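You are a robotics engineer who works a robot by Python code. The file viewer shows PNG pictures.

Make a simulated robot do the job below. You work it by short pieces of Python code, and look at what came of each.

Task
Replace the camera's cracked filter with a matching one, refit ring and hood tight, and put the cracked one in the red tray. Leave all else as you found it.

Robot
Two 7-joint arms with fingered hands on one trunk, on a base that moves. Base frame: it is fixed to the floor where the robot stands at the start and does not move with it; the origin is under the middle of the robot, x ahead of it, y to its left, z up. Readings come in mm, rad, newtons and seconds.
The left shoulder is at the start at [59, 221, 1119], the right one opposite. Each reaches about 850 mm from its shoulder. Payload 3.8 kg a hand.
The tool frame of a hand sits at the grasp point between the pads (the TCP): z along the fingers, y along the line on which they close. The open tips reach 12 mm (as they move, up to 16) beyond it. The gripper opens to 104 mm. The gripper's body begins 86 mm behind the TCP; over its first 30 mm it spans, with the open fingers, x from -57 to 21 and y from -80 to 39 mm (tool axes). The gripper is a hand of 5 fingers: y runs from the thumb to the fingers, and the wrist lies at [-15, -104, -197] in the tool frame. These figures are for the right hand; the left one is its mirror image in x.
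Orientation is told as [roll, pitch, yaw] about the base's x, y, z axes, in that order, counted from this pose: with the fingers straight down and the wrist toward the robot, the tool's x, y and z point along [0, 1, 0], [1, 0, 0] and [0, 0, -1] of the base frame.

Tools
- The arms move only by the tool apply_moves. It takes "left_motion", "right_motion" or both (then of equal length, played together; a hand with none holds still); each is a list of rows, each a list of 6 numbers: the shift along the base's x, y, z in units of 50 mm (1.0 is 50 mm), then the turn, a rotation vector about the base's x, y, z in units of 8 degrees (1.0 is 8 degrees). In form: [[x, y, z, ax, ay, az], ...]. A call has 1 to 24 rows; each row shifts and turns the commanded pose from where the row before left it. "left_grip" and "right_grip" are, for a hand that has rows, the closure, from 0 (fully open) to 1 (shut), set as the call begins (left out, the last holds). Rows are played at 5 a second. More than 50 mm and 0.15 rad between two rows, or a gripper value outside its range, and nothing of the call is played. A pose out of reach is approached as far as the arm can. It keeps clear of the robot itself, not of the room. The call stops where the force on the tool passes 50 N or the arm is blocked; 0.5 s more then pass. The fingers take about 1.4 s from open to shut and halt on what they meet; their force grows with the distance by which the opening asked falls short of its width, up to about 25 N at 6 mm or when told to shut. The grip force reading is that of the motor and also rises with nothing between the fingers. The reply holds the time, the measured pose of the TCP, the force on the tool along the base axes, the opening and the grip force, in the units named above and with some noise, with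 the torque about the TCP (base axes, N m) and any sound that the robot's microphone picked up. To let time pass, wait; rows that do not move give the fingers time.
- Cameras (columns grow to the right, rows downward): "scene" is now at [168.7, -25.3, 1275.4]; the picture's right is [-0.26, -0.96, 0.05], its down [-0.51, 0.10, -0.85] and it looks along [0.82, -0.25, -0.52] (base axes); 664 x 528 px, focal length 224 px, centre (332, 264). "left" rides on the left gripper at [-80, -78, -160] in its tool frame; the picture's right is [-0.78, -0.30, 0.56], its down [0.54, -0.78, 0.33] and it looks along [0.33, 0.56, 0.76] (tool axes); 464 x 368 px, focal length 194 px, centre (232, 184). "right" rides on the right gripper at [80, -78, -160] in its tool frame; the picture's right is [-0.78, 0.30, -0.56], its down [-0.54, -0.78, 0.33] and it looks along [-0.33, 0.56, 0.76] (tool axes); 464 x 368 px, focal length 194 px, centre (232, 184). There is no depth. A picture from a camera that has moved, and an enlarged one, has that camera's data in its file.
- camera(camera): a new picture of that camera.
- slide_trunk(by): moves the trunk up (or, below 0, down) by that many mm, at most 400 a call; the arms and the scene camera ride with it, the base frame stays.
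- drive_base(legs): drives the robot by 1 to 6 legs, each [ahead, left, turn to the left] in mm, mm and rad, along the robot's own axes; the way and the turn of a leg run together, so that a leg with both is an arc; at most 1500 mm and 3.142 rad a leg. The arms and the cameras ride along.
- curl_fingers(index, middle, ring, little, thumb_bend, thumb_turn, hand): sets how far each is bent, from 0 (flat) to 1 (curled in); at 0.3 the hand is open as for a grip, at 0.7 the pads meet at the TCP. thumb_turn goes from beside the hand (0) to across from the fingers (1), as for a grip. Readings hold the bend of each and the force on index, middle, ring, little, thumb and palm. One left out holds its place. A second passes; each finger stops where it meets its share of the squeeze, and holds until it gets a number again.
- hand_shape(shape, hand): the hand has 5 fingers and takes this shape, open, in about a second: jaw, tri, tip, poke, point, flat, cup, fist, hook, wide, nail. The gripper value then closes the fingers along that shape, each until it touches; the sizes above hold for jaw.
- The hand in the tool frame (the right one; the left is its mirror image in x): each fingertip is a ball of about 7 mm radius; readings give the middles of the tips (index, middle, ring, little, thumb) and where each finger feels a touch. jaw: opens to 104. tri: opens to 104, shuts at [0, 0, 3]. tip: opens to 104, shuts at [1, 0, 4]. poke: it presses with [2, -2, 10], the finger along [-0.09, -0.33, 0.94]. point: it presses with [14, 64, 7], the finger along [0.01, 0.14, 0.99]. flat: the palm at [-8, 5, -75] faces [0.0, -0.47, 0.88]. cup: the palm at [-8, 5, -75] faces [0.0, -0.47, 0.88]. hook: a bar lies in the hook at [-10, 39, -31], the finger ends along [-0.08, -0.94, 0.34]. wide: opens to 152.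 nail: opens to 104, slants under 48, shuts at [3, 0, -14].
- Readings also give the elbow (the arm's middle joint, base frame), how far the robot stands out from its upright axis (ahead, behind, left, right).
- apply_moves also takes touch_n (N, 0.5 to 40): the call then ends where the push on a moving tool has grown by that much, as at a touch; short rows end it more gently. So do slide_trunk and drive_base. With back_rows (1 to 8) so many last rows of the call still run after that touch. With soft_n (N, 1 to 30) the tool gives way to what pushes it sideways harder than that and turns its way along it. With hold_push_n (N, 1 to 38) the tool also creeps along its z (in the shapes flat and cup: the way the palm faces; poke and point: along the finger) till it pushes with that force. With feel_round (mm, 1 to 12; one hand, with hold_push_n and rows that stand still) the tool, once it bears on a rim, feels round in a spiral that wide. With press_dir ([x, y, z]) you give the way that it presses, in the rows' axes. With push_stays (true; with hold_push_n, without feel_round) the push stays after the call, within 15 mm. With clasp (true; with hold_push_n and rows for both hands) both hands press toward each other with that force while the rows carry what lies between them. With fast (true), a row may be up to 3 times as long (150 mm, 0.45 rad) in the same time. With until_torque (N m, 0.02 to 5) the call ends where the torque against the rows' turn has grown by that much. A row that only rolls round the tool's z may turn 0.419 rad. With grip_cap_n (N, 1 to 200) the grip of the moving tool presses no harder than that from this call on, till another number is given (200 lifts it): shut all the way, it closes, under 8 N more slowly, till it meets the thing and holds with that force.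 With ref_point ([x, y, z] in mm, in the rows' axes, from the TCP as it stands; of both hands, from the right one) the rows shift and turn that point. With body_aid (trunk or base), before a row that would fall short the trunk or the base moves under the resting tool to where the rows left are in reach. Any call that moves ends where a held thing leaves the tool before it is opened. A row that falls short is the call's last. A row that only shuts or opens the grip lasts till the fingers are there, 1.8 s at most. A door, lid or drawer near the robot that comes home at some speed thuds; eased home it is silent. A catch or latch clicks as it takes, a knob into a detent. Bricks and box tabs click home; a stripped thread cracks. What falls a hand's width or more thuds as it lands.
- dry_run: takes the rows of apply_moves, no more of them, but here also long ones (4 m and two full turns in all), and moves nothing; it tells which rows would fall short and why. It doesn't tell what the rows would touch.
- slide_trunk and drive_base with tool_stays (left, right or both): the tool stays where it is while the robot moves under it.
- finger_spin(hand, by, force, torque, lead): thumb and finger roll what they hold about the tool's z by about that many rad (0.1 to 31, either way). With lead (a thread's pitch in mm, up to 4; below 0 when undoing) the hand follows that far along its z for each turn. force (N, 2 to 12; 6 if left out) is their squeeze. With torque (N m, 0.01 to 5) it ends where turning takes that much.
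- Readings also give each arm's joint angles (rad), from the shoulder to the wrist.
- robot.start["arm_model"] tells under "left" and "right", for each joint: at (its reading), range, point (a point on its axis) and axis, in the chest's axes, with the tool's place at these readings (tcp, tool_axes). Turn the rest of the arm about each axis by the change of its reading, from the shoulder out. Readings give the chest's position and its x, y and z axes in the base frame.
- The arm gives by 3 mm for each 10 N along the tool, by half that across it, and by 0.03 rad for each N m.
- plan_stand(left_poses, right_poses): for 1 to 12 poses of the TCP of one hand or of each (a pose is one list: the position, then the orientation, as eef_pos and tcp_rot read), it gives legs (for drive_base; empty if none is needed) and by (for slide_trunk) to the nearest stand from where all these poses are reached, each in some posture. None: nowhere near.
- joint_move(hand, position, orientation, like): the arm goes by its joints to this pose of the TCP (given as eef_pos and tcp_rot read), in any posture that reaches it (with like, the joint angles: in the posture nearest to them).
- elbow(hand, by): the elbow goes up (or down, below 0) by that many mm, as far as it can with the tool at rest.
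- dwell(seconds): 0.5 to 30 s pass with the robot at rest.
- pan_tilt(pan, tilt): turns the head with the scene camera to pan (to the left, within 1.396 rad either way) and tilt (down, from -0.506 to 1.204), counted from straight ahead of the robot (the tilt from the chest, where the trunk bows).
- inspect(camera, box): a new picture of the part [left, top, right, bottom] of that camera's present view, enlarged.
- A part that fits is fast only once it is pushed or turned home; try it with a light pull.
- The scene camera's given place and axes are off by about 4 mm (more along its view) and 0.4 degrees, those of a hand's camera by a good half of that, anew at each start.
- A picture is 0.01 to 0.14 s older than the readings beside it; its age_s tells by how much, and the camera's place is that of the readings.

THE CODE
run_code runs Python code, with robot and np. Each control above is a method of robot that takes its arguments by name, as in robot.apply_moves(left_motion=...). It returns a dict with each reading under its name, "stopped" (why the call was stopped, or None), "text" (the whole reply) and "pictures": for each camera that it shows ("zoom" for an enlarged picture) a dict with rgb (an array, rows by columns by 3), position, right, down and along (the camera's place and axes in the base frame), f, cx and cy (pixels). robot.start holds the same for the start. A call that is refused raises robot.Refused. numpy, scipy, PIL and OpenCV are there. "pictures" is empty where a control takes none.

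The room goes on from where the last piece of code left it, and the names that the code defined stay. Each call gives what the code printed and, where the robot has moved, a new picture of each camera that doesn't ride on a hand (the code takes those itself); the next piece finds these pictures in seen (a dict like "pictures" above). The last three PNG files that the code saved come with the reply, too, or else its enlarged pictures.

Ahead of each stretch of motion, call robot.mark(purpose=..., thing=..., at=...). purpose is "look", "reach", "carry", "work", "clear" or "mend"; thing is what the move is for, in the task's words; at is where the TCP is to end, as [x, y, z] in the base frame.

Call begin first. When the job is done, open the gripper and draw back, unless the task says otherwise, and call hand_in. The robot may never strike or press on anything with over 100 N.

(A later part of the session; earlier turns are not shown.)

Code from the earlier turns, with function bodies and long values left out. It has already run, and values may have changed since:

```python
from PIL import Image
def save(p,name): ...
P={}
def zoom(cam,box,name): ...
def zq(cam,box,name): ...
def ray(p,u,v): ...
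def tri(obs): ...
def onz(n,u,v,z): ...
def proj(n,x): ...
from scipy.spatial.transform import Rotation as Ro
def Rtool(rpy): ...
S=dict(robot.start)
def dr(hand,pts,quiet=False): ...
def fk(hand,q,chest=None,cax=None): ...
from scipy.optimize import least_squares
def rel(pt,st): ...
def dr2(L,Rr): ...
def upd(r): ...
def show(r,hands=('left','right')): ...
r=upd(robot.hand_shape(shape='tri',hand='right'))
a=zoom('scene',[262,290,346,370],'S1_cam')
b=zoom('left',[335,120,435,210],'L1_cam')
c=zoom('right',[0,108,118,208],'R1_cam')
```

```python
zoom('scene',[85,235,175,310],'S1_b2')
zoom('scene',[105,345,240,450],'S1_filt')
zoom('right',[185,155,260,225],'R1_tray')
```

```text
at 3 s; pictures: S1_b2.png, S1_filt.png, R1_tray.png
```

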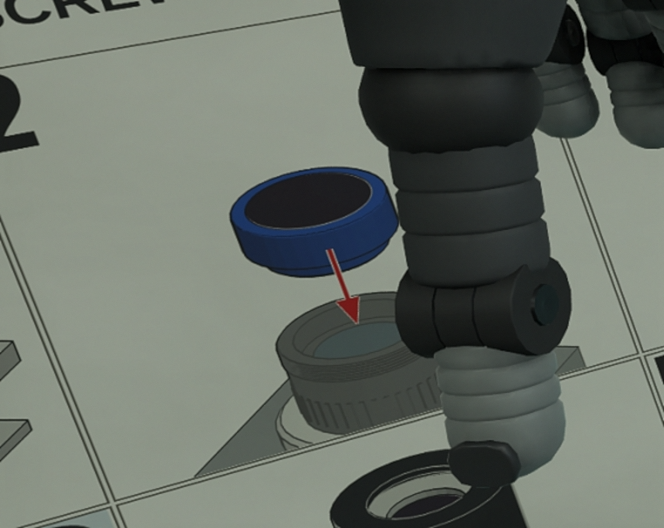

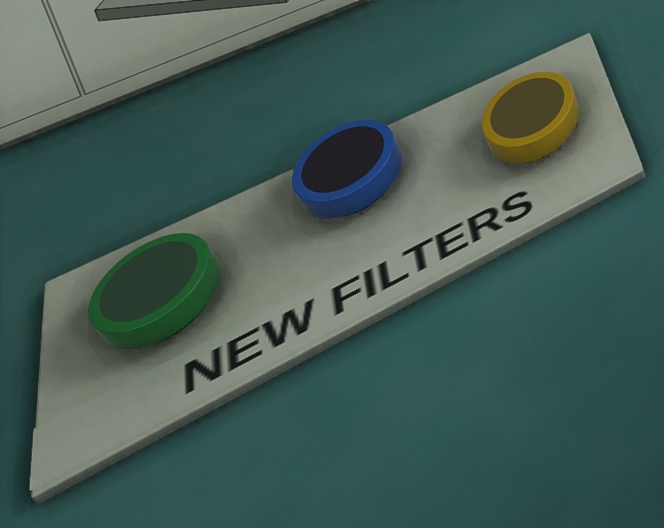

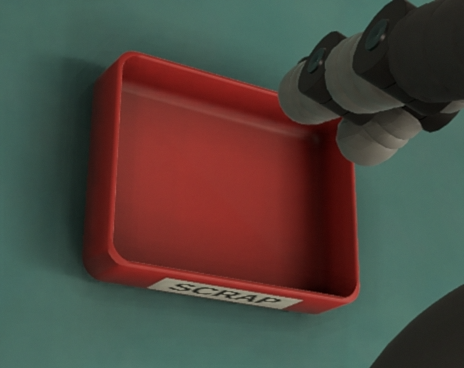

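```python
import cv2
from scipy.ndimage import map_coordinates, gaussian_filter
META={}  # picture -> (camera, pose id)
for n in ['z1','z2','S_tray','S_b3','scene0']: META[n]=('scene','s0')
for n in ['L_cam','L_filt','L_tray','L_board','left0']: META[n]=('left','l0')
for n in ['R_cam','R_tray','right0']: META[n]=('right','r0')
for n in ['S1_cam','S1_filt']: META[n]=('scene','s1')
for n in ['L1_cam','left1']: META[n]=('left','l1')
for n in ['R1_cam','R1_tray','right1']: META[n]=('right','r1')
OBS={
'FL':[('z1',278,458),('L_cam',252,331),('R_cam',106,279),('S1_cam',286,495),('L1_cam',251,346),('R1_cam',17,307)],
'FR':[('z1',471,364),('L_cam',387,177),('R_cam',336,336),('S1_cam',518,358),('L1_cam',411,171),('R1_cam',331,348)],
'BL':[('z1',168,324),('L_cam',88,264),('R_cam',161,118),('S1_cam',160,304),('L1_cam',48,235)],
'BR':[('R_cam',363,188),('R1_cam',385,161)],
'crack':[('L_cam',208,111),('R_cam',271,109),('S1_cam',328,150),('L1_cam',215,115),('R1_cam',189,115),('z1',310,174)],
'boltl':[('z1',194,401),('L_cam',149,314),('R_cam',104,187),('S1_cam',188,411),('L1_cam',123,305),('R1_cam',29,186)],
'boltr':[('z1',431,296),('R_cam',371,267),('S1_cam',471,262),('R1_cam',388,256)],
'matBL':[('z2',60,280),('L_filt',86,265),('S1_filt',45,283)],
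'matBR':[('z2',555,86),('L_filt',278,31),('S1_filt',590,33)],
'matFR':[('z2',617,198),('L_filt',385,100),('S1_filt',645,171)],
'boardTR':[('S_b3',406,15),('L_board',188,15)],
}
CAL={c:np.zeros(6) for c in ['scene','left','right']}; POSE={}
def cp(n,cal=None,pose=None):
    p=P[n]; c,pid=META[n]; cal=CAL if cal is None else cal; pose=POSE if pose is None else pose
    A=np.array([p['right'],p['down'],p['along']],float).T
    U,_,Vt=np.linalg.svd(A);A=U@Vt
    e=cal[c]; q=pose.get(pid,np.zeros(6))
    pos=np.array(p['position'],float)+A@e[:3]+q[:3]
    A=Ro.from_rotvec(q[3:]).as_matrix()@A@Ro.from_rotvec(e[3:]).as_matrix()
    return dict(position=pos,right=A[:,0],down=A[:,1],along=A[:,2],f=p['f'],cx=p['cx'],cy=p['cy'],rgb=p['rgb'])
def circ(c,r,n=120,a0=0,a1=2*np.pi):
    t=np.linspace(a0,a1,n,endpoint=False); return np.stack([c[0]+r*np.cos(t),c[1]+r*np.sin(t),np.full(n,c[2])],1)
def backz(p,uv,z):
    uv=np.atleast_2d(uv); d=p['along']+np.outer((uv[:,0]-p['cx'])/p['f'],p['right'])+np.outer((uv[:,1]-p['cy'])/p['f'],p['down'])
    return p['position']+d*((z-p['position'][2])/d[:,2])[:,None]
def edges(p,c,r,w=6,n=90,sign=0,chan=None,sig=1.0,a0=0,a1=2*np.pi,minG=0.6):
    im=p['rgb'].astype(float); g=im.mean(2) if chan is None else im@np.array(chan,float)
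    g=gaussian_filter(g,sig)
    uv=proj(p,circ(c,r,n,a0,a1)); uv2=proj(p,circ(c,r,n,a0+1e-3,a1+1e-3)); out=proj(p,circ(c,r+.1,n,a0,a1))-uv
    t=uv2-uv; nn=np.stack([t[:,1],-t[:,0]],1); nn/=np.linalg.norm(nn,axis=1)[:,None]; nn*=np.sign((nn*out).sum(1))[:,None]
    s=np.arange(-w,w+.01,.25); res=[]
    for a,b in zip(uv,nn):
        pts=a+np.outer(s,b)
        if pts.min()<1 or pts[:,0].max()>g.shape[1]-2 or pts[:,1].max()>g.shape[0]-2: continue
        v=map_coordinates(g,[pts[:,1]-.5,pts[:,0]-.5],order=1); dv=np.gradient(v,.25)
        dv=np.abs(dv) if sign==0 else dv*sign
        k=dv.argmax()
        if 0<k<len(s)-1 and dv[k]>minG: res.append(pts[k])
    return np.array(res)
CIRC={}  # name -> dict(c=[x,y,z], r=, obs={pic:uv})
PTS={}
def BA(extra=None,verbose=True):
    pn=list(OBS); cn=list(CIRC); pids=sorted({META[o[0]][1] for k in OBS for o in OBS[k]}|{META[n][1] for k in CIRC for n in CIRC[k]['obs']})
    x0=[CAL[c] for c in CAL]+[POSE.get(i,np.zeros(6)) for i in pids]+[PTS[k] if k in PTS else tri(OBS[k])[0] for k in pn]+[np.r_[CIRC[k]['c'],CIRC[k]['r']] for k in cn]
    x0=np.concatenate(x0)
    def un(x):
        i=0;cal={};pose={};pt={};ci={}
        for c in CAL: cal[c]=x[i:i+6];i+=6
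        for c in pids: pose[c]=x[i:i+6];i+=6
        for c in pn: pt[c]=x[i:i+3];i+=3
        for c in cn: ci[c]=x[i:i+4];i+=4
        return cal,pose,pt,ci
    used={o[0] for k in OBS for o in OBS[k]}|{n for k in CIRC for n in CIRC[k]['obs']}
    def f(x):
        cal,pose,pt,ci=un(x); cams={n:cp(n,cal,pose) for n in used}; R=[]
        for c in cal:
            s=1 if c=='scene' else .55
            R.append(cal[c]/(s*np.array([2.5,2.5,4,.0045,.0045,.0045])))
        for c in pose: R.append(pose[c]/np.array([.7,.7,.7,.001,.001,.001]))
        for k in pn:
            for n,u,v in OBS[k]:
                e=(proj(cams[n],pt[k])-[u+.5,v+.5])/1.3; R.append(e/np.sqrt(np.sqrt(1+(e/2)**2)))
        for k in cn:
            for n,uv in CIRC[k]['obs'].items():
                p=cams[n]; X=backz(p,uv,ci[k][2]); d=np.linalg.norm(X[:,:2]-ci[k][:2],axis=1)-ci[k][3]
                e=d*p['f']/((ci[k][:3]-p['position'])@p['along'])/0.8
                R.append(e/np.sqrt(np.sqrt(1+e**2))*np.sqrt(min(1,12/len(uv))))
        if extra: R.append(np.atleast_1d(extra(pt,ci,cal)))
        return np.concatenate(R)
    sc=np.concatenate([[1,1,1,.002,.002,.002]]*(3+len(pids))+[np.ones(3*len(pn)+4*len(cn))])
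    o=least_squares(f,x0,x_scale=sc); cal,pose,pt,ci=un(o.x)
    sd=np.sqrt(np.diag(np.linalg.pinv(o.jac.T@o.jac))); _,_,spt,sci=un(sd)
    CAL.update(cal);POSE.update(pose);PTS.update(pt)
    for k in cn: CIRC[k]['c']=ci[k][:3];CIRC[k]['r']=ci[k][3]
    if verbose:
        print('cost',round(2*o.cost,1),len(o.fun)-len(x0))
        for c in cal: print(c,cal[c][:3].round(1),np.degrees(cal[c][3:]).round(2))
        for k in pn: print(k,pt[k].round(1),spt[k].round(1))
        for k in cn: print(k,ci[k].round(1),sci[k].round(1))
def flat(pt,ci,cal):
    z=[pt[k][2] for k in ['FL','FR','BL','BR']]
    return np.r_[(np.array(z)-np.mean(z))/.2,(pt['boltl'][2]-pt['boltr'][2])/.2,(pt['matBL'][2]-pt['matBR'][2])/.3,(pt['matFR'][2]-pt['matBR'][2])/.3]
BA(flat)
def overlay(items,name,scale=1):
    ims=[]
    for n,cs,pts in items:
        p=cp(n); im=cv2.resize(np.ascontiguousarray(p['rgb']),None,fx=scale,fy=scale,interpolation=cv2.INTER_CUBIC)
        im=np.clip(255*(im/255.)**0.6,0,255).astype(np.uint8)
        for c,r in cs:
            for u,v in proj(p,circ(c,r,72)): cv2.circle(im,(int(u*scale),int(v*scale)),1,(255,255,0),-1)
        for u,v in pts: cv2.circle(im,(int(u*scale),int(v*scale)),1,(255,0,0),-1)
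        ims.append(im)
    H=max(i.shape[0] for i in ims); ims=[np.pad(i,((0,H-i.shape[0]),(0,0),(0,0))) for i in ims]
    Image.fromarray(np.hstack(ims)).save(name)
hc=tri([(cp('S1_cam'),331,126),(cp('L1_cam'),226,95),(cp('R1_cam'),181,98),(cp('z1'),315,153),(cp('L_cam'),212,88),(cp('R_cam'),276,90)]); print(hc)
hc=hc[0]
overlay([(n,[(hc,29)],[]) for n in ['S1_cam','L1_cam','R1_cam']],'ov.png')
```

```text
cost 24.0 66
scene [-0.4  2.6  6.2] [-0.28 -0.13 -0.06]
left [-0.6  0.2 -1.3] [ 0.03 -0.02 -0.04]
right [ 0.5  0.1 -0.4] [-0.04  0.04  0.1 ]
FL [606.3 -80.8 808.7] [1.6 1.3 2.8]
FR [ 642.8 -173.1  808.7] [1.8 1.4 2.8]
BL [698.3 -44.3 808.7] [2.  1.3 2.8]
BR [ 735.5 -136.7  808.7] [2.2 1.4 2.8]
crack [ 669.9 -106.9  903.6] [1.8 1.2 2.3]
boltl [648.1 -50.9 807.7] [1.8 1.3 2.8]
boltr [ 693.1 -166.5  807.7] [2.  1.4 2.8]
matBL [612.3 266.1 805.6] [2.1 2.5 3.1]
matBR [685.2  79.9 805.6] [2.4 1.6 3.1]
matFR [606.3  48.5 805.6] [2.  1.5 3.1]
boardTR [ 927.7   81.5 1067.7] [18.   2.8  5.9]
(array([ 667.9, -108.2,  917.8]), [1.1, 1.8, 0.4, 1.3, 0.6, 0.9])
at 3 s; pictures: ov.png
```

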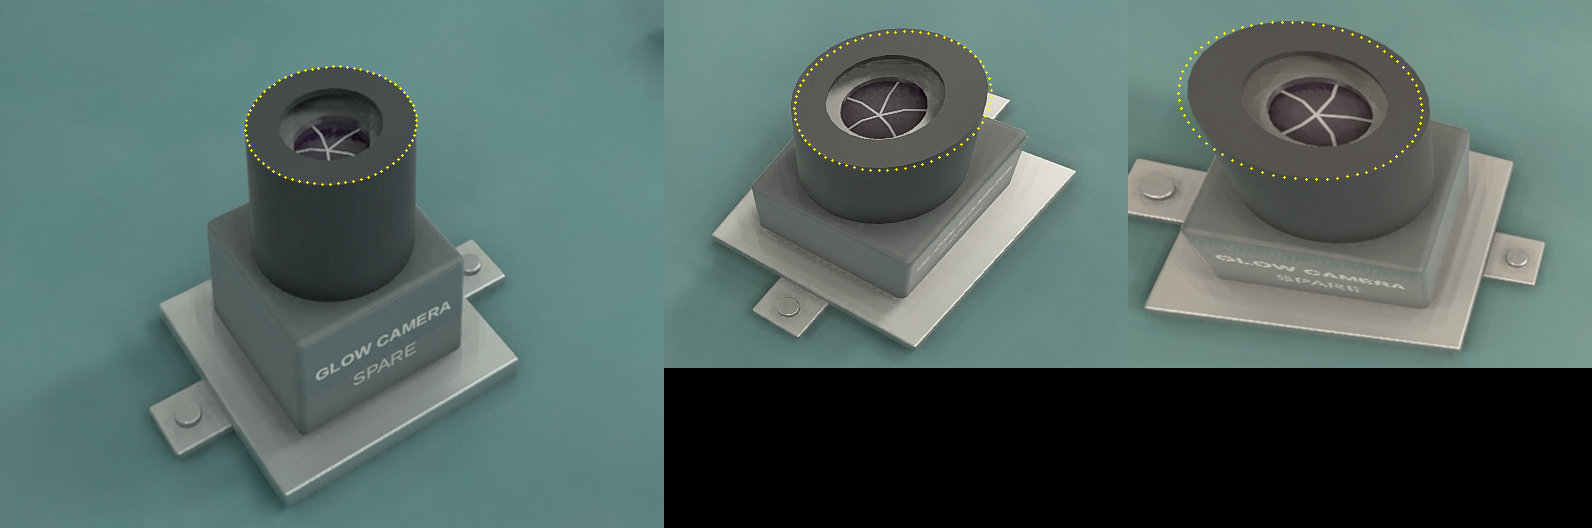

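```python
def fitc(p,uv,z,r0=None):
    X=backz(p,uv,z)[:,:2]; c0=X.mean(0)
    if r0 is None:
        o=least_squares(lambda x:np.linalg.norm(X-x[:2],axis=1)-x[2],[*c0,np.linalg.norm(X-c0,axis=1).mean()],loss='cauchy',f_scale=.25); return o.x
    o=least_squares(lambda x:np.linalg.norm(X-x[:2],axis=1)-r0,c0,loss='cauchy',f_scale=.25); return np.r_[o.x,r0]
def track(n,c,r,ws=(10,5,3),**kw):
    p=cp(n); c=np.array(c,float)
    for w in ws:
        uv=edges(p,c,r,w=w,**kw); x=fitc(p,uv,c[2]); c[:2]=x[:2]; r=x[2]
    X=backz(p,uv,c[2])[:,:2]; d=np.linalg.norm(X-c[:2],axis=1)-r
    return uv[np.abs(d)<.6],c,r
CIRC['hood']=dict(c=np.array([670,-108.5,917.]),r=29,obs={})
it=[]
for n in ['z1','L_cam','R_cam','S1_cam','L1_cam','R1_cam']:
    uv,c,r=track(n,[670,-108.5,917],29,minG=.3); CIRC['hood']['obs'][n]=uv; print(n,len(uv),c.round(1),round(r,1)); it.append((n,[(c,r)],uv))
overlay(it[3:],'ov.png'); overlay(it[:3],'ov2.png')
```

```text
z1 83 [ 667.8 -107.9  917. ] 29.3
L_cam 85 [ 669.4 -107.7  917. ] 29.2
R_cam 84 [ 669.2 -109.   917. ] 29.2
S1_cam 84 [ 668.6 -108.1  917. ] 29.3
L1_cam 87 [ 670.1 -108.3  917. ] 29.3
R1_cam 86 [ 669.9 -109.   917. ] 29.2
at 3 s; pictures: ov.png, ov2.png
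```

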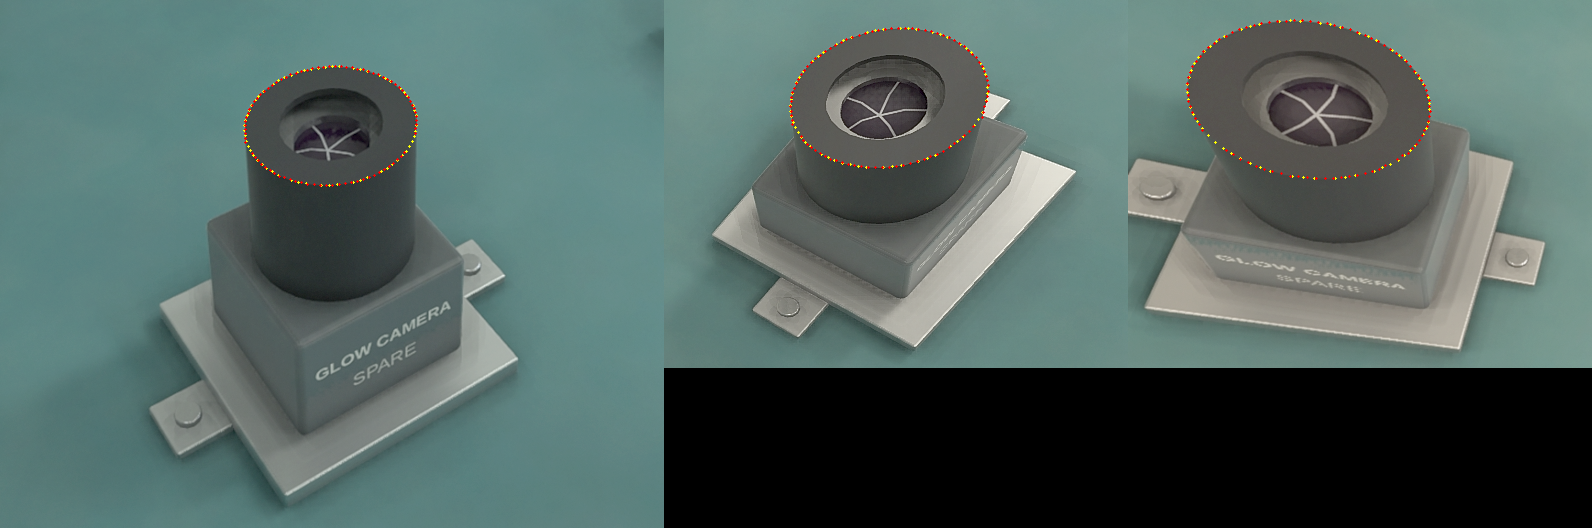

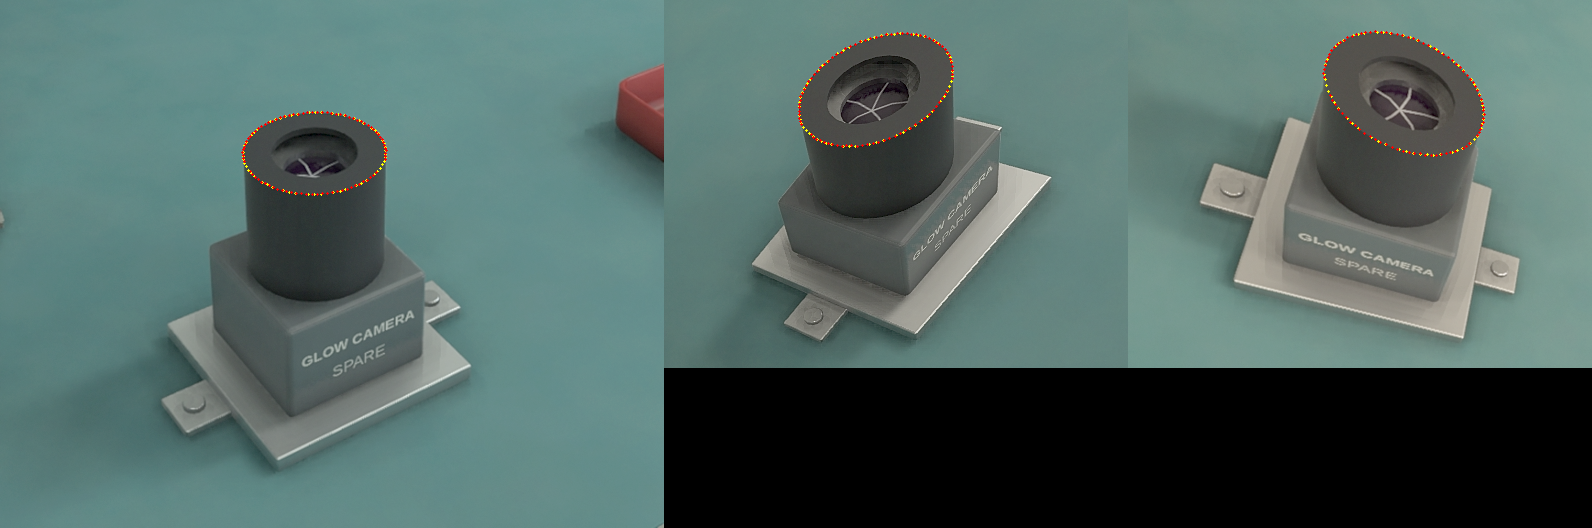

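```python
it=[]
for k,a,b,c_ in [('g',(166,268),(143,251),(153,280)),('b',(333,177),(192,160),(343,159)),('y',(504,137),(281,93),(527,107))]:
    c0=tri([(cp('z2'),*a),(cp('L_filt'),*b),(cp('S1_filt'),*c_)]); print(k,c0); c0=c0[0]
    CIRC[k]=dict(c=c0,r=14,obs={})
    for n in ['z2','L_filt','S1_filt']:
        uv,c,r=track(n,c0,14,ws=(4,3,2),minG=.3,chan={'g':[-1,1,0],'b':[-1,0,1],'y':[1,0,-1]}[k],sign=1); CIRC[k]['obs'][n]=uv; print(n,len(uv),c.round(1),round(r,1)); it.append((n,[(c,r)],uv))
overlay(it[3:6],'ov.png')
def flat(pt,ci,cal):
    z=[pt[k][2] for k in ['FL','FR','BL','BR']]
    cen=np.mean([pt[k][:2] for k in ['FL','FR','BL','BR']],0)
    return np.r_[(np.array(z)-np.mean(z))/.2,(pt['boltl'][2]-pt['boltr'][2])/.2,(pt['matBL'][2]-pt['matBR'][2])/.3,(pt['matFR'][2]-pt['matBR'][2])/.3,
       (ci['hood'][:2]-cen)/.3,(ci['g'][2]-ci['b'][2])/.3,(ci['y'][2]-ci['b'][2])/.3]
BA(flat)
p=cp('S1_cam'); print('hood bottom front', [backz(p,[[331,301]],z).round(1) for z in (855,860,865)])
print('body top corner',tri([(cp('z1'),290,333),(cp('L_cam'),240,248),(cp('R_cam'),158,204),(cp('S1_cam'),300,345),(cp('L1_cam'),243,265)]))
print('tray',[tri([(cp('S_tray'),*a),(cp('R1_tray'),*b)]) for a,b in [((133,215),(128,54)),((298,337),(113,260)),((523,237),(356,298))]])
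```

```text
g (array([593.6, 217.5, 822.2]), [0.5, 0.9, 0.6])
z2 90 [593.7 218.9 822.2] 14.5
L_filt 90 [593.1 218.6 822.2] 14.5
S1_filt 90 [593.1 219.  822.2] 14.5
b (array([629.1, 163.9, 823.2]), [0.2, 0.9, 0.7])
z2 90 [629.3 164.4 823.2] 14.4
L_filt 90 [629.  164.1 823.2] 14.4
S1_filt 90 [628.9 164.4 823.2] 14.4
y (array([635.2,  95.3, 825.5]), [0.1, 0.4, 0.3])
z2 90 [634.6  95.3 825.5] 14.4
L_filt 90 [635.3  95.2 825.5] 14.4
S1_filt 90 [634.8  95.2 825.5] 14.4
cost 42.9 1373
scene [-0.3  1.8  6.6] [-0.33 -0.13 -0.02]
left [-0.5  0.6 -1.3] [ 0.07 -0.03 -0.07]
right [ 0.6  0.  -0.1] [-0.04 -0.02  0.14]
FL [606.3 -80.7 809.4] [1.5 1.2 2.6]
FR [ 642.7 -172.8  809.3] [1.7 1.3 2.6]
BL [698.1 -44.3 809.3] [1.9 1.2 2.6]
BR [ 735.1 -136.6  809.4] [2.  1.3 2.6]
crack [ 669.9 -106.9  903.9] [1.7 1.2 2.2]
boltl [648.  -50.9 808.3] [1.7 1.2 2.6]
boltr [ 692.9 -166.4  808.4] [1.9 1.3 2.6]
matBL [612.  265.4 807.1] [2.  2.3 2.9]
matBR [684.5  79.6 807.1] [2.2 1.5 2.9]
matFR [605.8  48.3 807.1] [1.9 1.4 2.9]
boardTR [ 931.4   81.7 1067. ] [15.4  2.6  4.9]
hood [ 670.5 -108.4  915.7   29.4] [1.7 1.1 2.1 0.1]
g [591.6 217.3 825.6  14.4] [1.7 1.9 2.6 0.1]
b [627.8 163.5 825.6  14.3] [1.7 1.7 2.6 0.1]
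y [635.4  95.2 825.6  14.4] [1.7 1.5 2.6 0.1]
hood bottom front [array([[ 646.3, -103.2,  855. ]]), array([[ 642. , -102.6,  860. ]]), array([[ 637.8, -102. ,  865. ]])]
body top corner (array([626.2, -89.3, 859.2]), [0.5, 1.0, 0.8, 0.5, 0.8])
tray [(array([ 820.3, -307.2,  832.5]), [0.0, 0.0]), (array([ 732.5, -339.7,  831.1]), [1.1, 1.1]), (array([ 780.3, -456.5,  829.1]), [0.7, 0.7])]
at 3 s; pictures: ov.png
```

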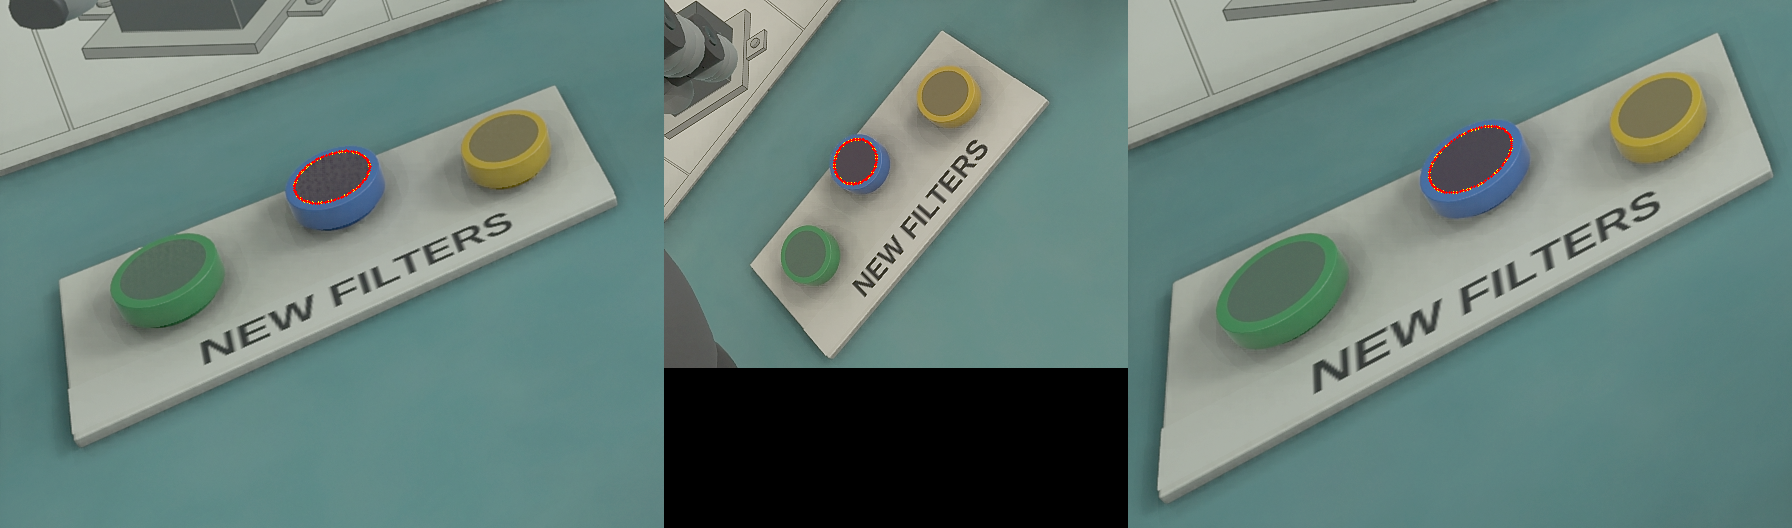

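```python
from scipy.special import comb
CMD={'right':np.array([635.1,-312.4,1037.5,0.]),'left':np.array([604.0,83.7,1090.8,0.1])}
def bez(ctrl,n=400):
    ctrl=np.array(ctrl,float); m=len(ctrl)-1; t=np.linspace(0,1,n)[:,None]
    return sum(comb(m,i)*t**i*(1-t)**(m-i)*ctrl[i] for i in range(m+1))
def path(start,segs):
    # segs: list of lists of bezier control points [x,y,z,yaw deg] (the last of each is passed through)
    out=[np.array(start,float)[None]]
    for s in segs: out.append(bez([out[-1][-1]]+[np.array(q,float) for q in s])[1:])
    return np.vstack(out)
def plen(pp):
    d=np.diff(pp,axis=0); return np.r_[0,np.cumsum(np.maximum(np.linalg.norm(d[:,:3],axis=1),np.abs(d[:,3])*5.8)+1e-9)]
def prof(n,a=0.3,b=0.4):
    t=(np.arange(n)+.5)/n; v=np.minimum(1,np.minimum(np.sin(np.pi/2*np.minimum(1,t/a)) if a else 1,np.sin(np.pi/2*np.minimum(1,(1-t)/b)) if b else 1))*np.ones(n); return np.r_[0,np.cumsum(v)/v.sum()]
def nrows(pp,vmax,a=.3,b=.4):
    L=plen(pp)[-1]
    for n in range(1,25):
        if np.diff(prof(n,a,b)).max()*L<=vmax: return n
    return 24
def rows_of(pp,n,a=.3,b=.4):
    s=plen(pp); q=np.stack([np.interp(prof(n,a,b)*s[-1],s,pp[:,i]) for i in range(4)],1); d=np.diff(q,axis=0)
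    return [[*(x[:3]/50),0,0,x[3]/8] for x in d]
def go(left=None,right=None,vmax=40,a=.3,b=.4,dry=False,hold=0,n=None,**kw):
    pp={h:path(CMD[h],s) for h,s in (('left',left),('right',right)) if s is not None}
    n=n or max(nrows(p,vmax,a,b) for p in pp.values())
    m={h+'_motion':[[float(v) for v in r_] for r_ in rows_of(p,n,a,b)]+[[0.]*6]*hold for h,p in pp.items()}
    if dry:
        r=robot.dry_run(**m); print(n,r['text'].split('\n')[0]); return r
    r=upd(robot.apply_moves(**m,**kw))
    for h,p in pp.items():
        CMD[h]=p[-1].copy()
        if r['stopped']: CMD[h]=np.r_[r[h+'_eef_pos'],np.degrees(r[h+'_tcp_rot'][2])]
    return r
def brief(r,h):
    print(f"t {r['t']} stop {r['stopped']} | {h} pos",r[h+'_eef_pos'],'rot',r[h+'_tcp_rot'],'F',r[h+'_contact_force'],'T',r[h+'_wrist_torque'],'open',r[h+'_opening'],'ff',r[h+'_finger forces'],'cmd',CMD[h].round(1))
    print('    tips',r[h+'_fingertips'])
    known=('t:','left_','right_','trunk travel','stands out','chest','head pan','robot x')
    for l in r['text'].split('\n'):
        if not l.startswith(known) or any(w in l for w in ('touch','mean','sound')): print('    >',l)
def zoomat(cam,X,half,name,pid,sv=True):
    p=robot.camera(camera=cam)['pictures'][cam]; P[name+'_full']=p; META[name+'_full']=(cam,pid)
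    q=cp(name+'_full'); u,v=proj(q,X); w=half*q['f']/((np.array(X)-q['position'])@q['along']); H,W=p['rgb'].shape[:2]
    hh=max(w,H/12); ww=hh*W/H
    u=np.clip(u,ww,W-ww); v=np.clip(v,hh,H-hh)
    box=[int(max(0,u-ww)),int(max(0,v-hh)),int(min(W,u+ww)),int(min(H,v+hh))]
    p=robot.inspect(camera=cam,box=box)['pictures']['zoom']; P[name]=p; META[name]=(cam,pid)
    if sv:
        im=Image.fromarray(np.clip(255*(p['rgb']/255.)**0.7,0,255).astype(np.uint8))
        if cam!='scene': im=im.resize((im.width*2,im.height*2),Image.LANCZOS)
        im.save(name+'.png')
    return p
AX=np.array([670.5,-108.4]); YR=15
seg=[[(660,-150,1030,12),(*AX,1010,YR),(*AX,950,YR)]]
go(right=seg,dry=True)
robot.mark(purpose='reach',thing='hood',at=[*AX,897])
r=go(right=seg,right_grip=0.15); brief(r,'right')
zoomat('right',[*AX,880],80,'R2_cam','r2'); zoomat('scene',[*AX,910],80,'S2_cam','s2'); zoomat('left',[*AX,910],70,'L2_cam','l2')
```

```text
9 every row is in reach
t 5.2 stop None | right pos [669.2, -109.5, 951.3] rot [-0.004, -0.001, 0.261] F [0.1, 0.5, -0.3] T [0.0, -0.01, 0.01] open 88.3 ff [0.0, 0.0, 0.0, 0.1, 0.0, 0.0] cmd [ 670.5 -108.4  950.    15. ]
    tips [[7.7, 51.1, 4.0], [-8.3, 51.5, 3.6], [-25.1, -7.1, -54.8], [-35.8, -7.8, -62.0], [0.3, -51.5, 2.0]]
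    > right joints allow a turn about the tool's z of: [2.793, -0.524]
at 5 s; pictures: scene, R2_cam.png, S2_cam.png, L2_cam.png
```

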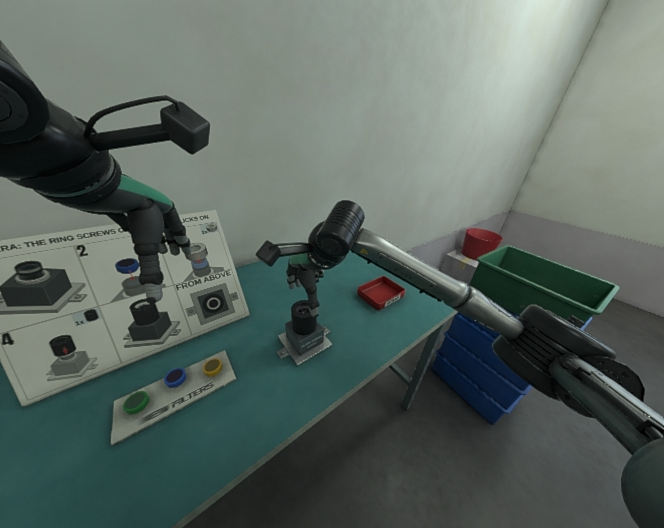

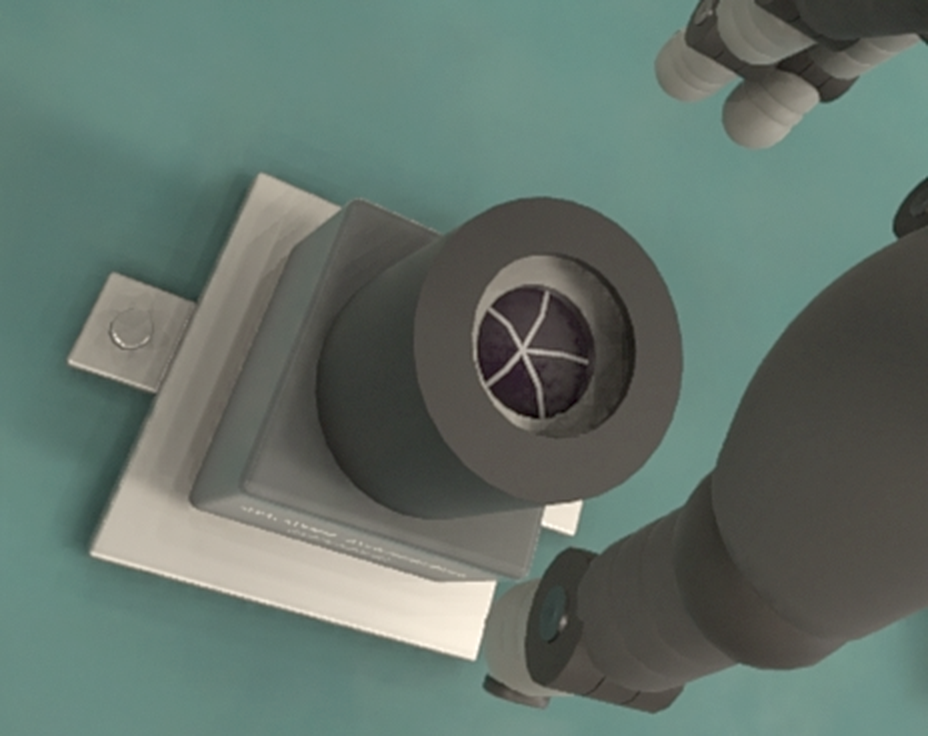

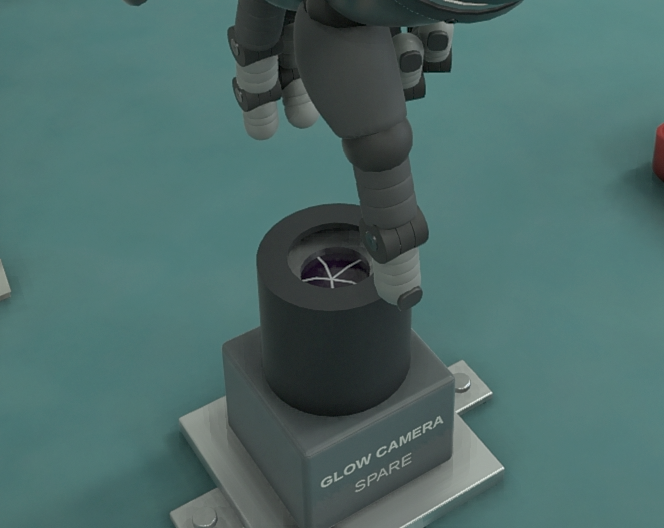

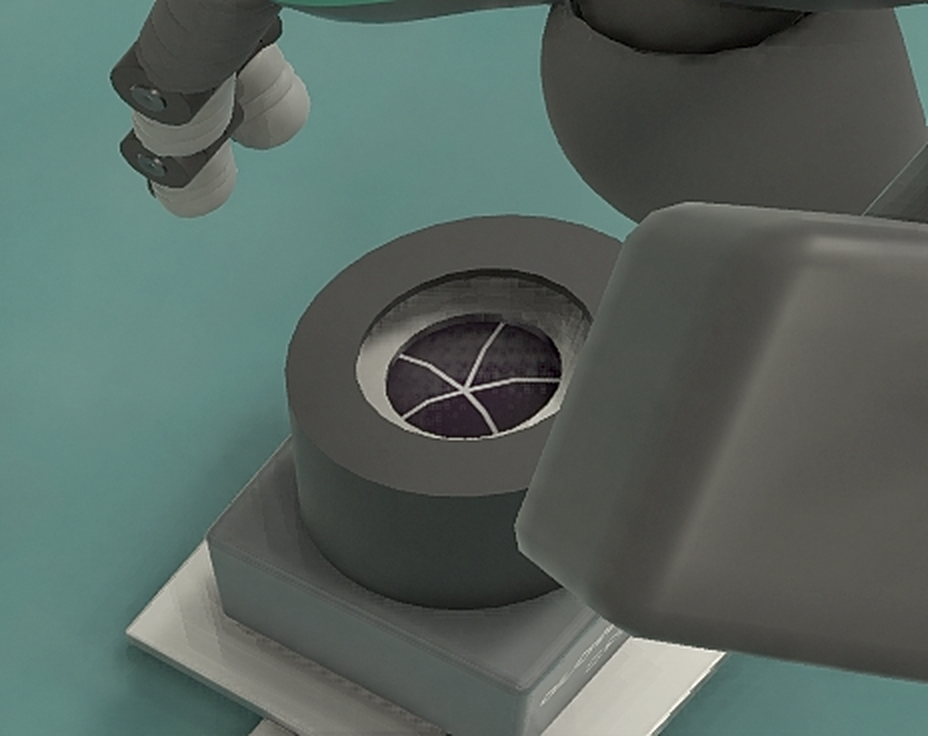

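```python
def add(n,d,s=2):
    for k,(u,v) in d.items(): OBS.setdefault(k,[]).append((n,(u+.5)/s-.5,(v+.5)/s-.5))
add('R2_cam',dict(FL=(90,553),FR=(476,658),BL=(260,173),boltl=(130,327),crack=(522,350)))
add('L2_cam',dict(BL=(126,632),crack=(464,389)))
add('S2_cam',dict(BL=(179,420),FR=(504,467),boltr=(461,381),crack=(332,277)),1)
uv,c,rr=track('R2_cam',CIRC['hood']['c'],29.4,minG=.3); print(c,rr); CIRC['hood']['obs']['R2_cam']=uv
def tipsW(r,h):
    return np.array(r[h+'_eef_pos'])+np.array(r[h+'_fingertips'])@Rtool(r[h+'_tcp_rot']).T
TW=tipsW(r,'right'); R2=dict(r)
def balls(n,TW,name,scale=2,idx=(0,1,4)):
    p=cp(n); im=cv2.resize(np.ascontiguousarray(p['rgb']),None,fx=scale,fy=scale,interpolation=cv2.INTER_CUBIC); im=np.clip(255*(im/255.)**0.7,0,255).astype(np.uint8)
    for i in idx:
        d=TW[i]-p['position'];L=np.linalg.norm(d);d/=L;e1=np.cross(d,[0,0,1.]);e1/=np.linalg.norm(e1);e2=np.cross(d,e1)
        for t in np.linspace(0,2*np.pi,30):
            u,v=proj(p,TW[i]+7*(e1*np.cos(t)+e2*np.sin(t))); cv2.circle(im,(int(u*scale),int(v*scale)),1,(255,255,0),-1)
    Image.fromarray(im).save(name)
BA(flat)
balls('R2_cam',TW,'a.png');balls('L2_cam',TW,'b.png');balls('S2_cam',TW,'c.png')
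print(POSE['r2'],P['R2_cam']['position']-Rtool(r['right_tcp_rot'])@[80,-78,-160])
```

```text
[ 672.04220097 -110.20252323  915.74224343] 29.499746828987917
cost 52.5 1482
scene [-0.5  1.4  7.6] [-0.3  -0.14 -0.  ]
left [-0.5  0.2 -1.2] [ 0.09 -0.04 -0.06]
right [ 0.1 -0.4 -0.3] [-0.05 -0.01  0.2 ]
FL [606.6 -80.7 810.8] [1.4 1.1 2.1]
FR [ 642.9 -172.6  810.8] [1.5 1.2 2.1]
BL [698.1 -44.4 810.8] [1.6 1.1 2.1]
BR [ 734.9 -136.6  810.8] [1.8 1.2 2.1]
crack [ 669.9 -107.   905.3] [1.5 1.1 1.8]
boltl [648.2 -51.1 809.8] [1.5 1.1 2.2]
boltr [ 692.8 -166.3  809.8] [1.7 1.2 2.2]
matBL [612.3 264.4 808.6] [1.9 1.9 2.6]
matBR [684.6  79.1 808.6] [2.1 1.3 2.6]
matFR [606.1  47.9 808.6] [1.8 1.2 2.6]
boardTR [ 930.5   81.1 1067.9] [15.3  2.4  4.8]
hood [ 670.5 -108.4  916.9   29.3] [1.5 1.1 1.8 0.1]
g [592.  216.4 826.9  14.4] [1.6 1.6 2.2 0.1]
b [628.1 162.7 827.   14.3] [1.6 1.4 2.2 0.1]
y [635.7  94.7 827.   14.4] [1.6 1.2 2.2 0.1]
[-5.27244159e-01  5.31365655e-01 -3.33669874e-01  2.49603529e-04
  3.43824244e-04 -4.19652242e-05] [ 671.02129083 -109.33945199  949.29935897]
at 5 s; pictures: a.png, b.png, c.png
```

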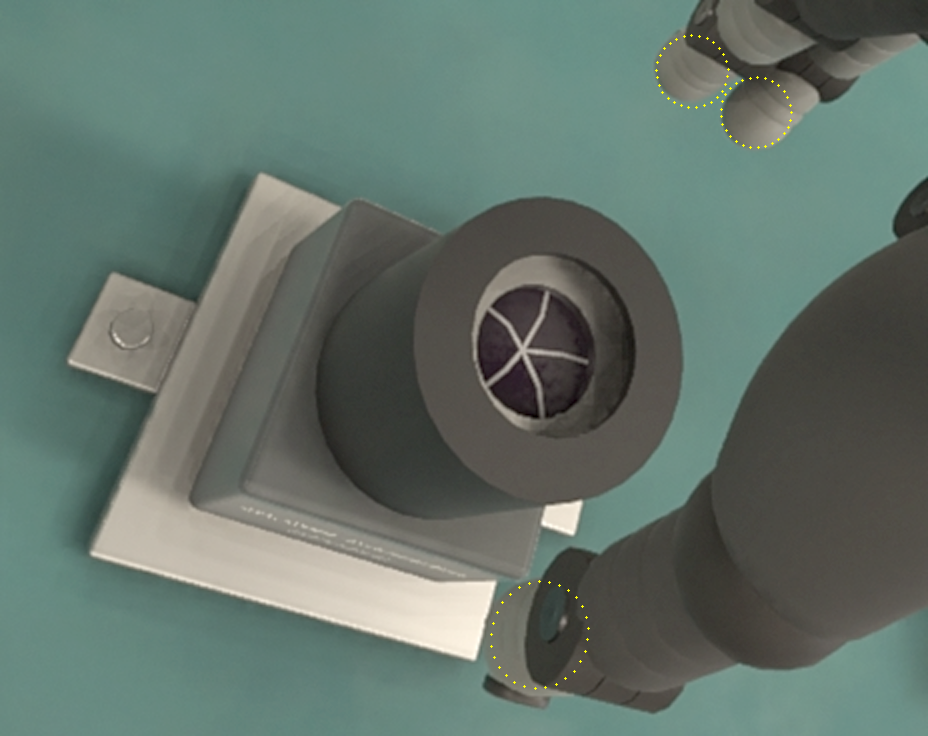

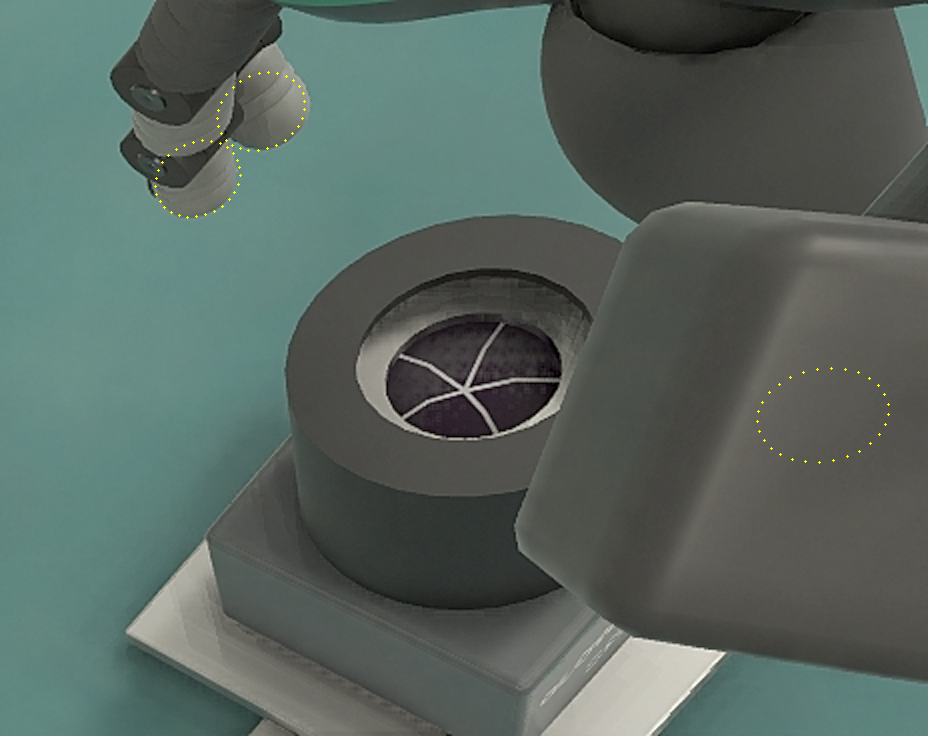

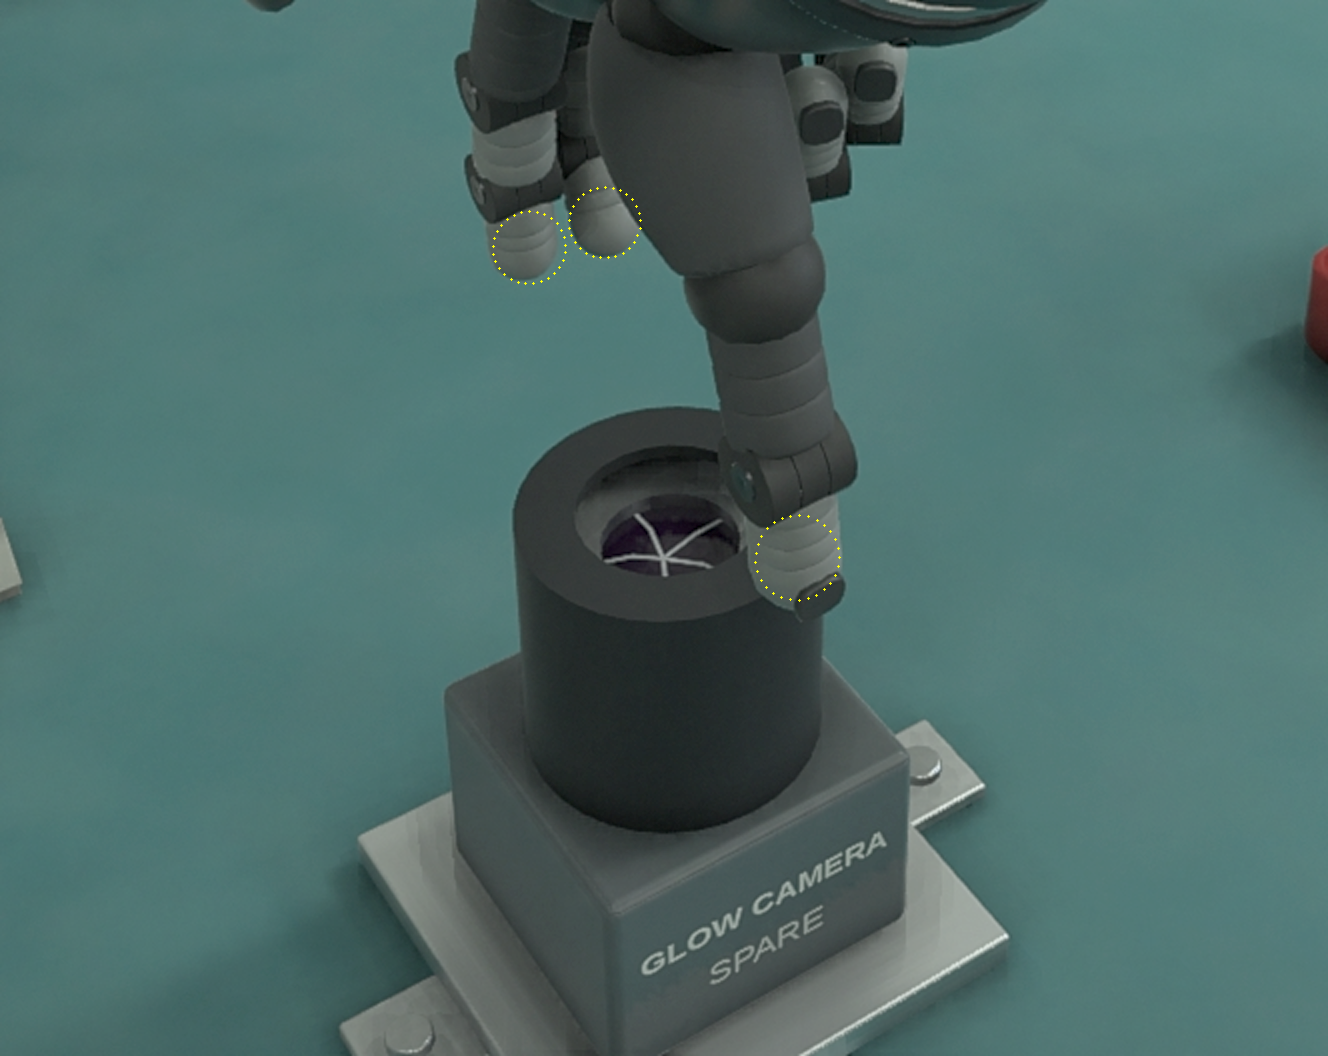

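```python
def grip(h,g,n=1,**kw):
    return upd(robot.apply_moves(**{h+'_motion':[[0.]*6]*n,h+'_grip':g},**kw))
r=go(right=[[(670.6,-108.2,896,YR)]],vmax=20,right_grip=0.26); brief(r,'right')
r=grip('right',1.0); brief(r,'right')
zoomat('right',[*AX,890],70,'R3_cam','r3');
```

```text
t 6.5 stop None | right pos [670.6, -109.7, 894.9] rot [-0.004, -0.001, 0.261] F [-1.0, 0.6, 0.6] T [-0.02, 0.0, -0.01] open 78.1 ff [0.0, 0.1, 0.0, 0.0, 0.0, 0.0] cmd [ 670.6 -108.2  896.    15. ]
    tips [[7.8, 45.6, 4.1], [-8.4, 46.2, 4.0], [-25.1, -7.1, -54.8], [-36.8, -8.1, -62.0], [0.3, -46.8, 3.0]]
    > right joints allow a turn about the tool's z of: [5.585, -0.524]
t 8.9 stop None | right pos [670.6, -109.2, 895.0] rot [-0.004, -0.001, 0.261] F [-1.0, 1.0, 0.4] T [-0.05, 0.05, 0.01] open 46.8 ff [10.9, 11.8, 0.0, 0.0, 22.8, 0.0] cmd [ 670.6 -108.2  896.    15. ]
    tips [[9.6, 33.1, 4.1], [-9.4, 34.7, 3.9], [-24.8, -6.5, -62.0], [-36.4, -8.3, -67.1], [0.6, -31.2, 3.0]]
    > left_mean force: [0.08, 0.02, -0.02]
    > right_mean force: [0.29, 0.12, -0.09]
    > right_touch: [[7.5, 28.9, 3.9], [-7.6, 30.0, 3.6], -, -, [0.1, -27.4, 2.8]]
    > right joints allow a turn about the tool's z of: [5.585, -0.524]
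at 9 s; pictures: scene, R3_cam.png
```

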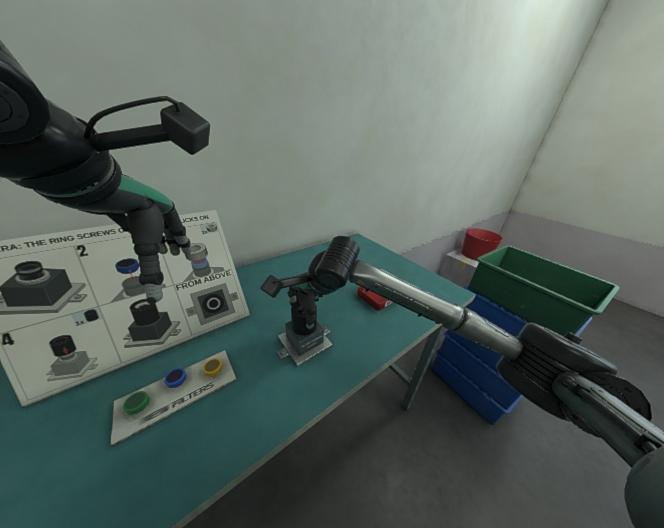

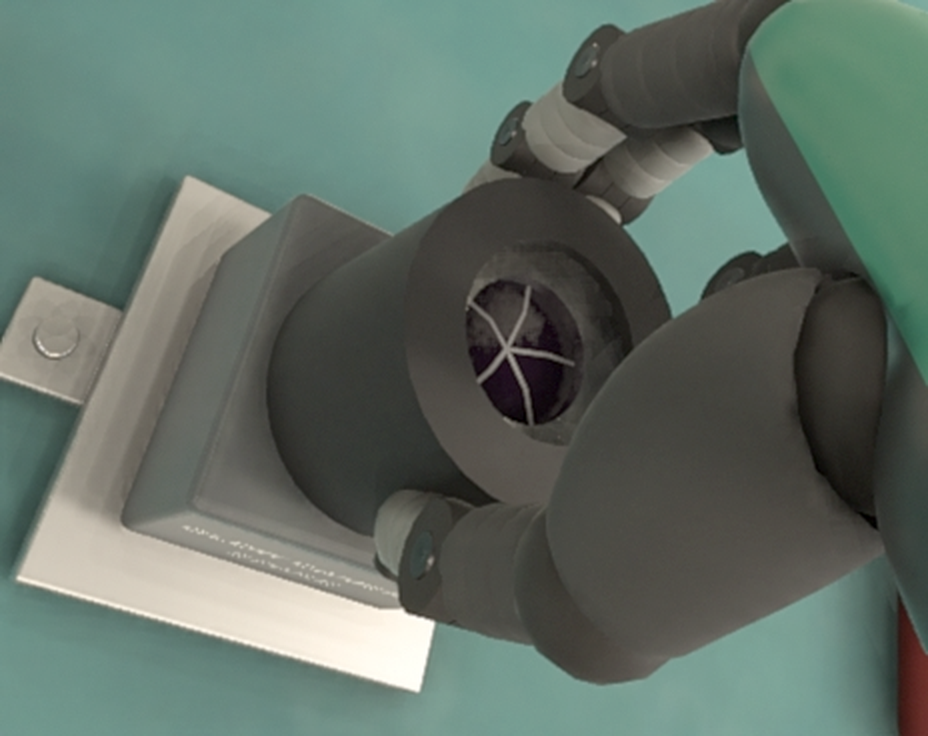

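```python
HOODG=CMD['right'].copy()
def rowsmove(h,steps,**kw):
    # steps: list of [dx,dy,dz,dyaw] in mm/deg
    rows=[[float(s[0])/50,float(s[1])/50,float(s[2])/50,0.,0.,float(s[3])/8] for s in steps]
    r=upd(robot.apply_moves(**{h+'_motion':rows},**kw))
    CMD[h]=CMD[h]+np.sum(np.array(steps,float),0)
    if r['stopped'] or 'hold_push_n' in kw: CMD[h]=np.r_[r[h+'_eef_pos'],np.degrees(r[h+'_tcp_rot'][2])]
    return r
robot.mark(purpose='work',thing='hood',at=[670.6,-108.2,916])
r=rowsmove('right',[[0,0,d,0] for d in [1.5,2,2,2,2,2.5,3,3,2]]); brief(r,'right')
zoomat('right',[*AX,890],70,'R4_cam','r4'); zoomat('scene',[*AX,890],60,'S4_cam','s4');
```

```text
t 11.0 stop None | right pos [670.3, -108.0, 916.3] rot [-0.004, -0.001, 0.261] F [-0.1, 1.3, -0.8] T [0.02, 0.01, 0.03] open 45.7 ff [10.6, 12.7, 0.0, 0.0, 22.4, 0.0] cmd [ 670.6 -108.2  916.    15. ]
    tips [[8.9, 31.6, 3.8], [-10.2, 34.3, 3.8], [-25.7, -5.2, -64.5], [-36.2, -5.9, -71.6], [1.2, -31.4, 3.1]]
    > right_touch: [[7.3, 27.8, 4.0], [-9.3, 30.3, 4.1], -, -, [0.0, -26.9, 3.7]]
    > right joints allow a turn about the tool's z of: [5.585, -0.524]
    > heard: pop
at 11 s; pictures: scene, R4_cam.png, S4_cam.png
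```

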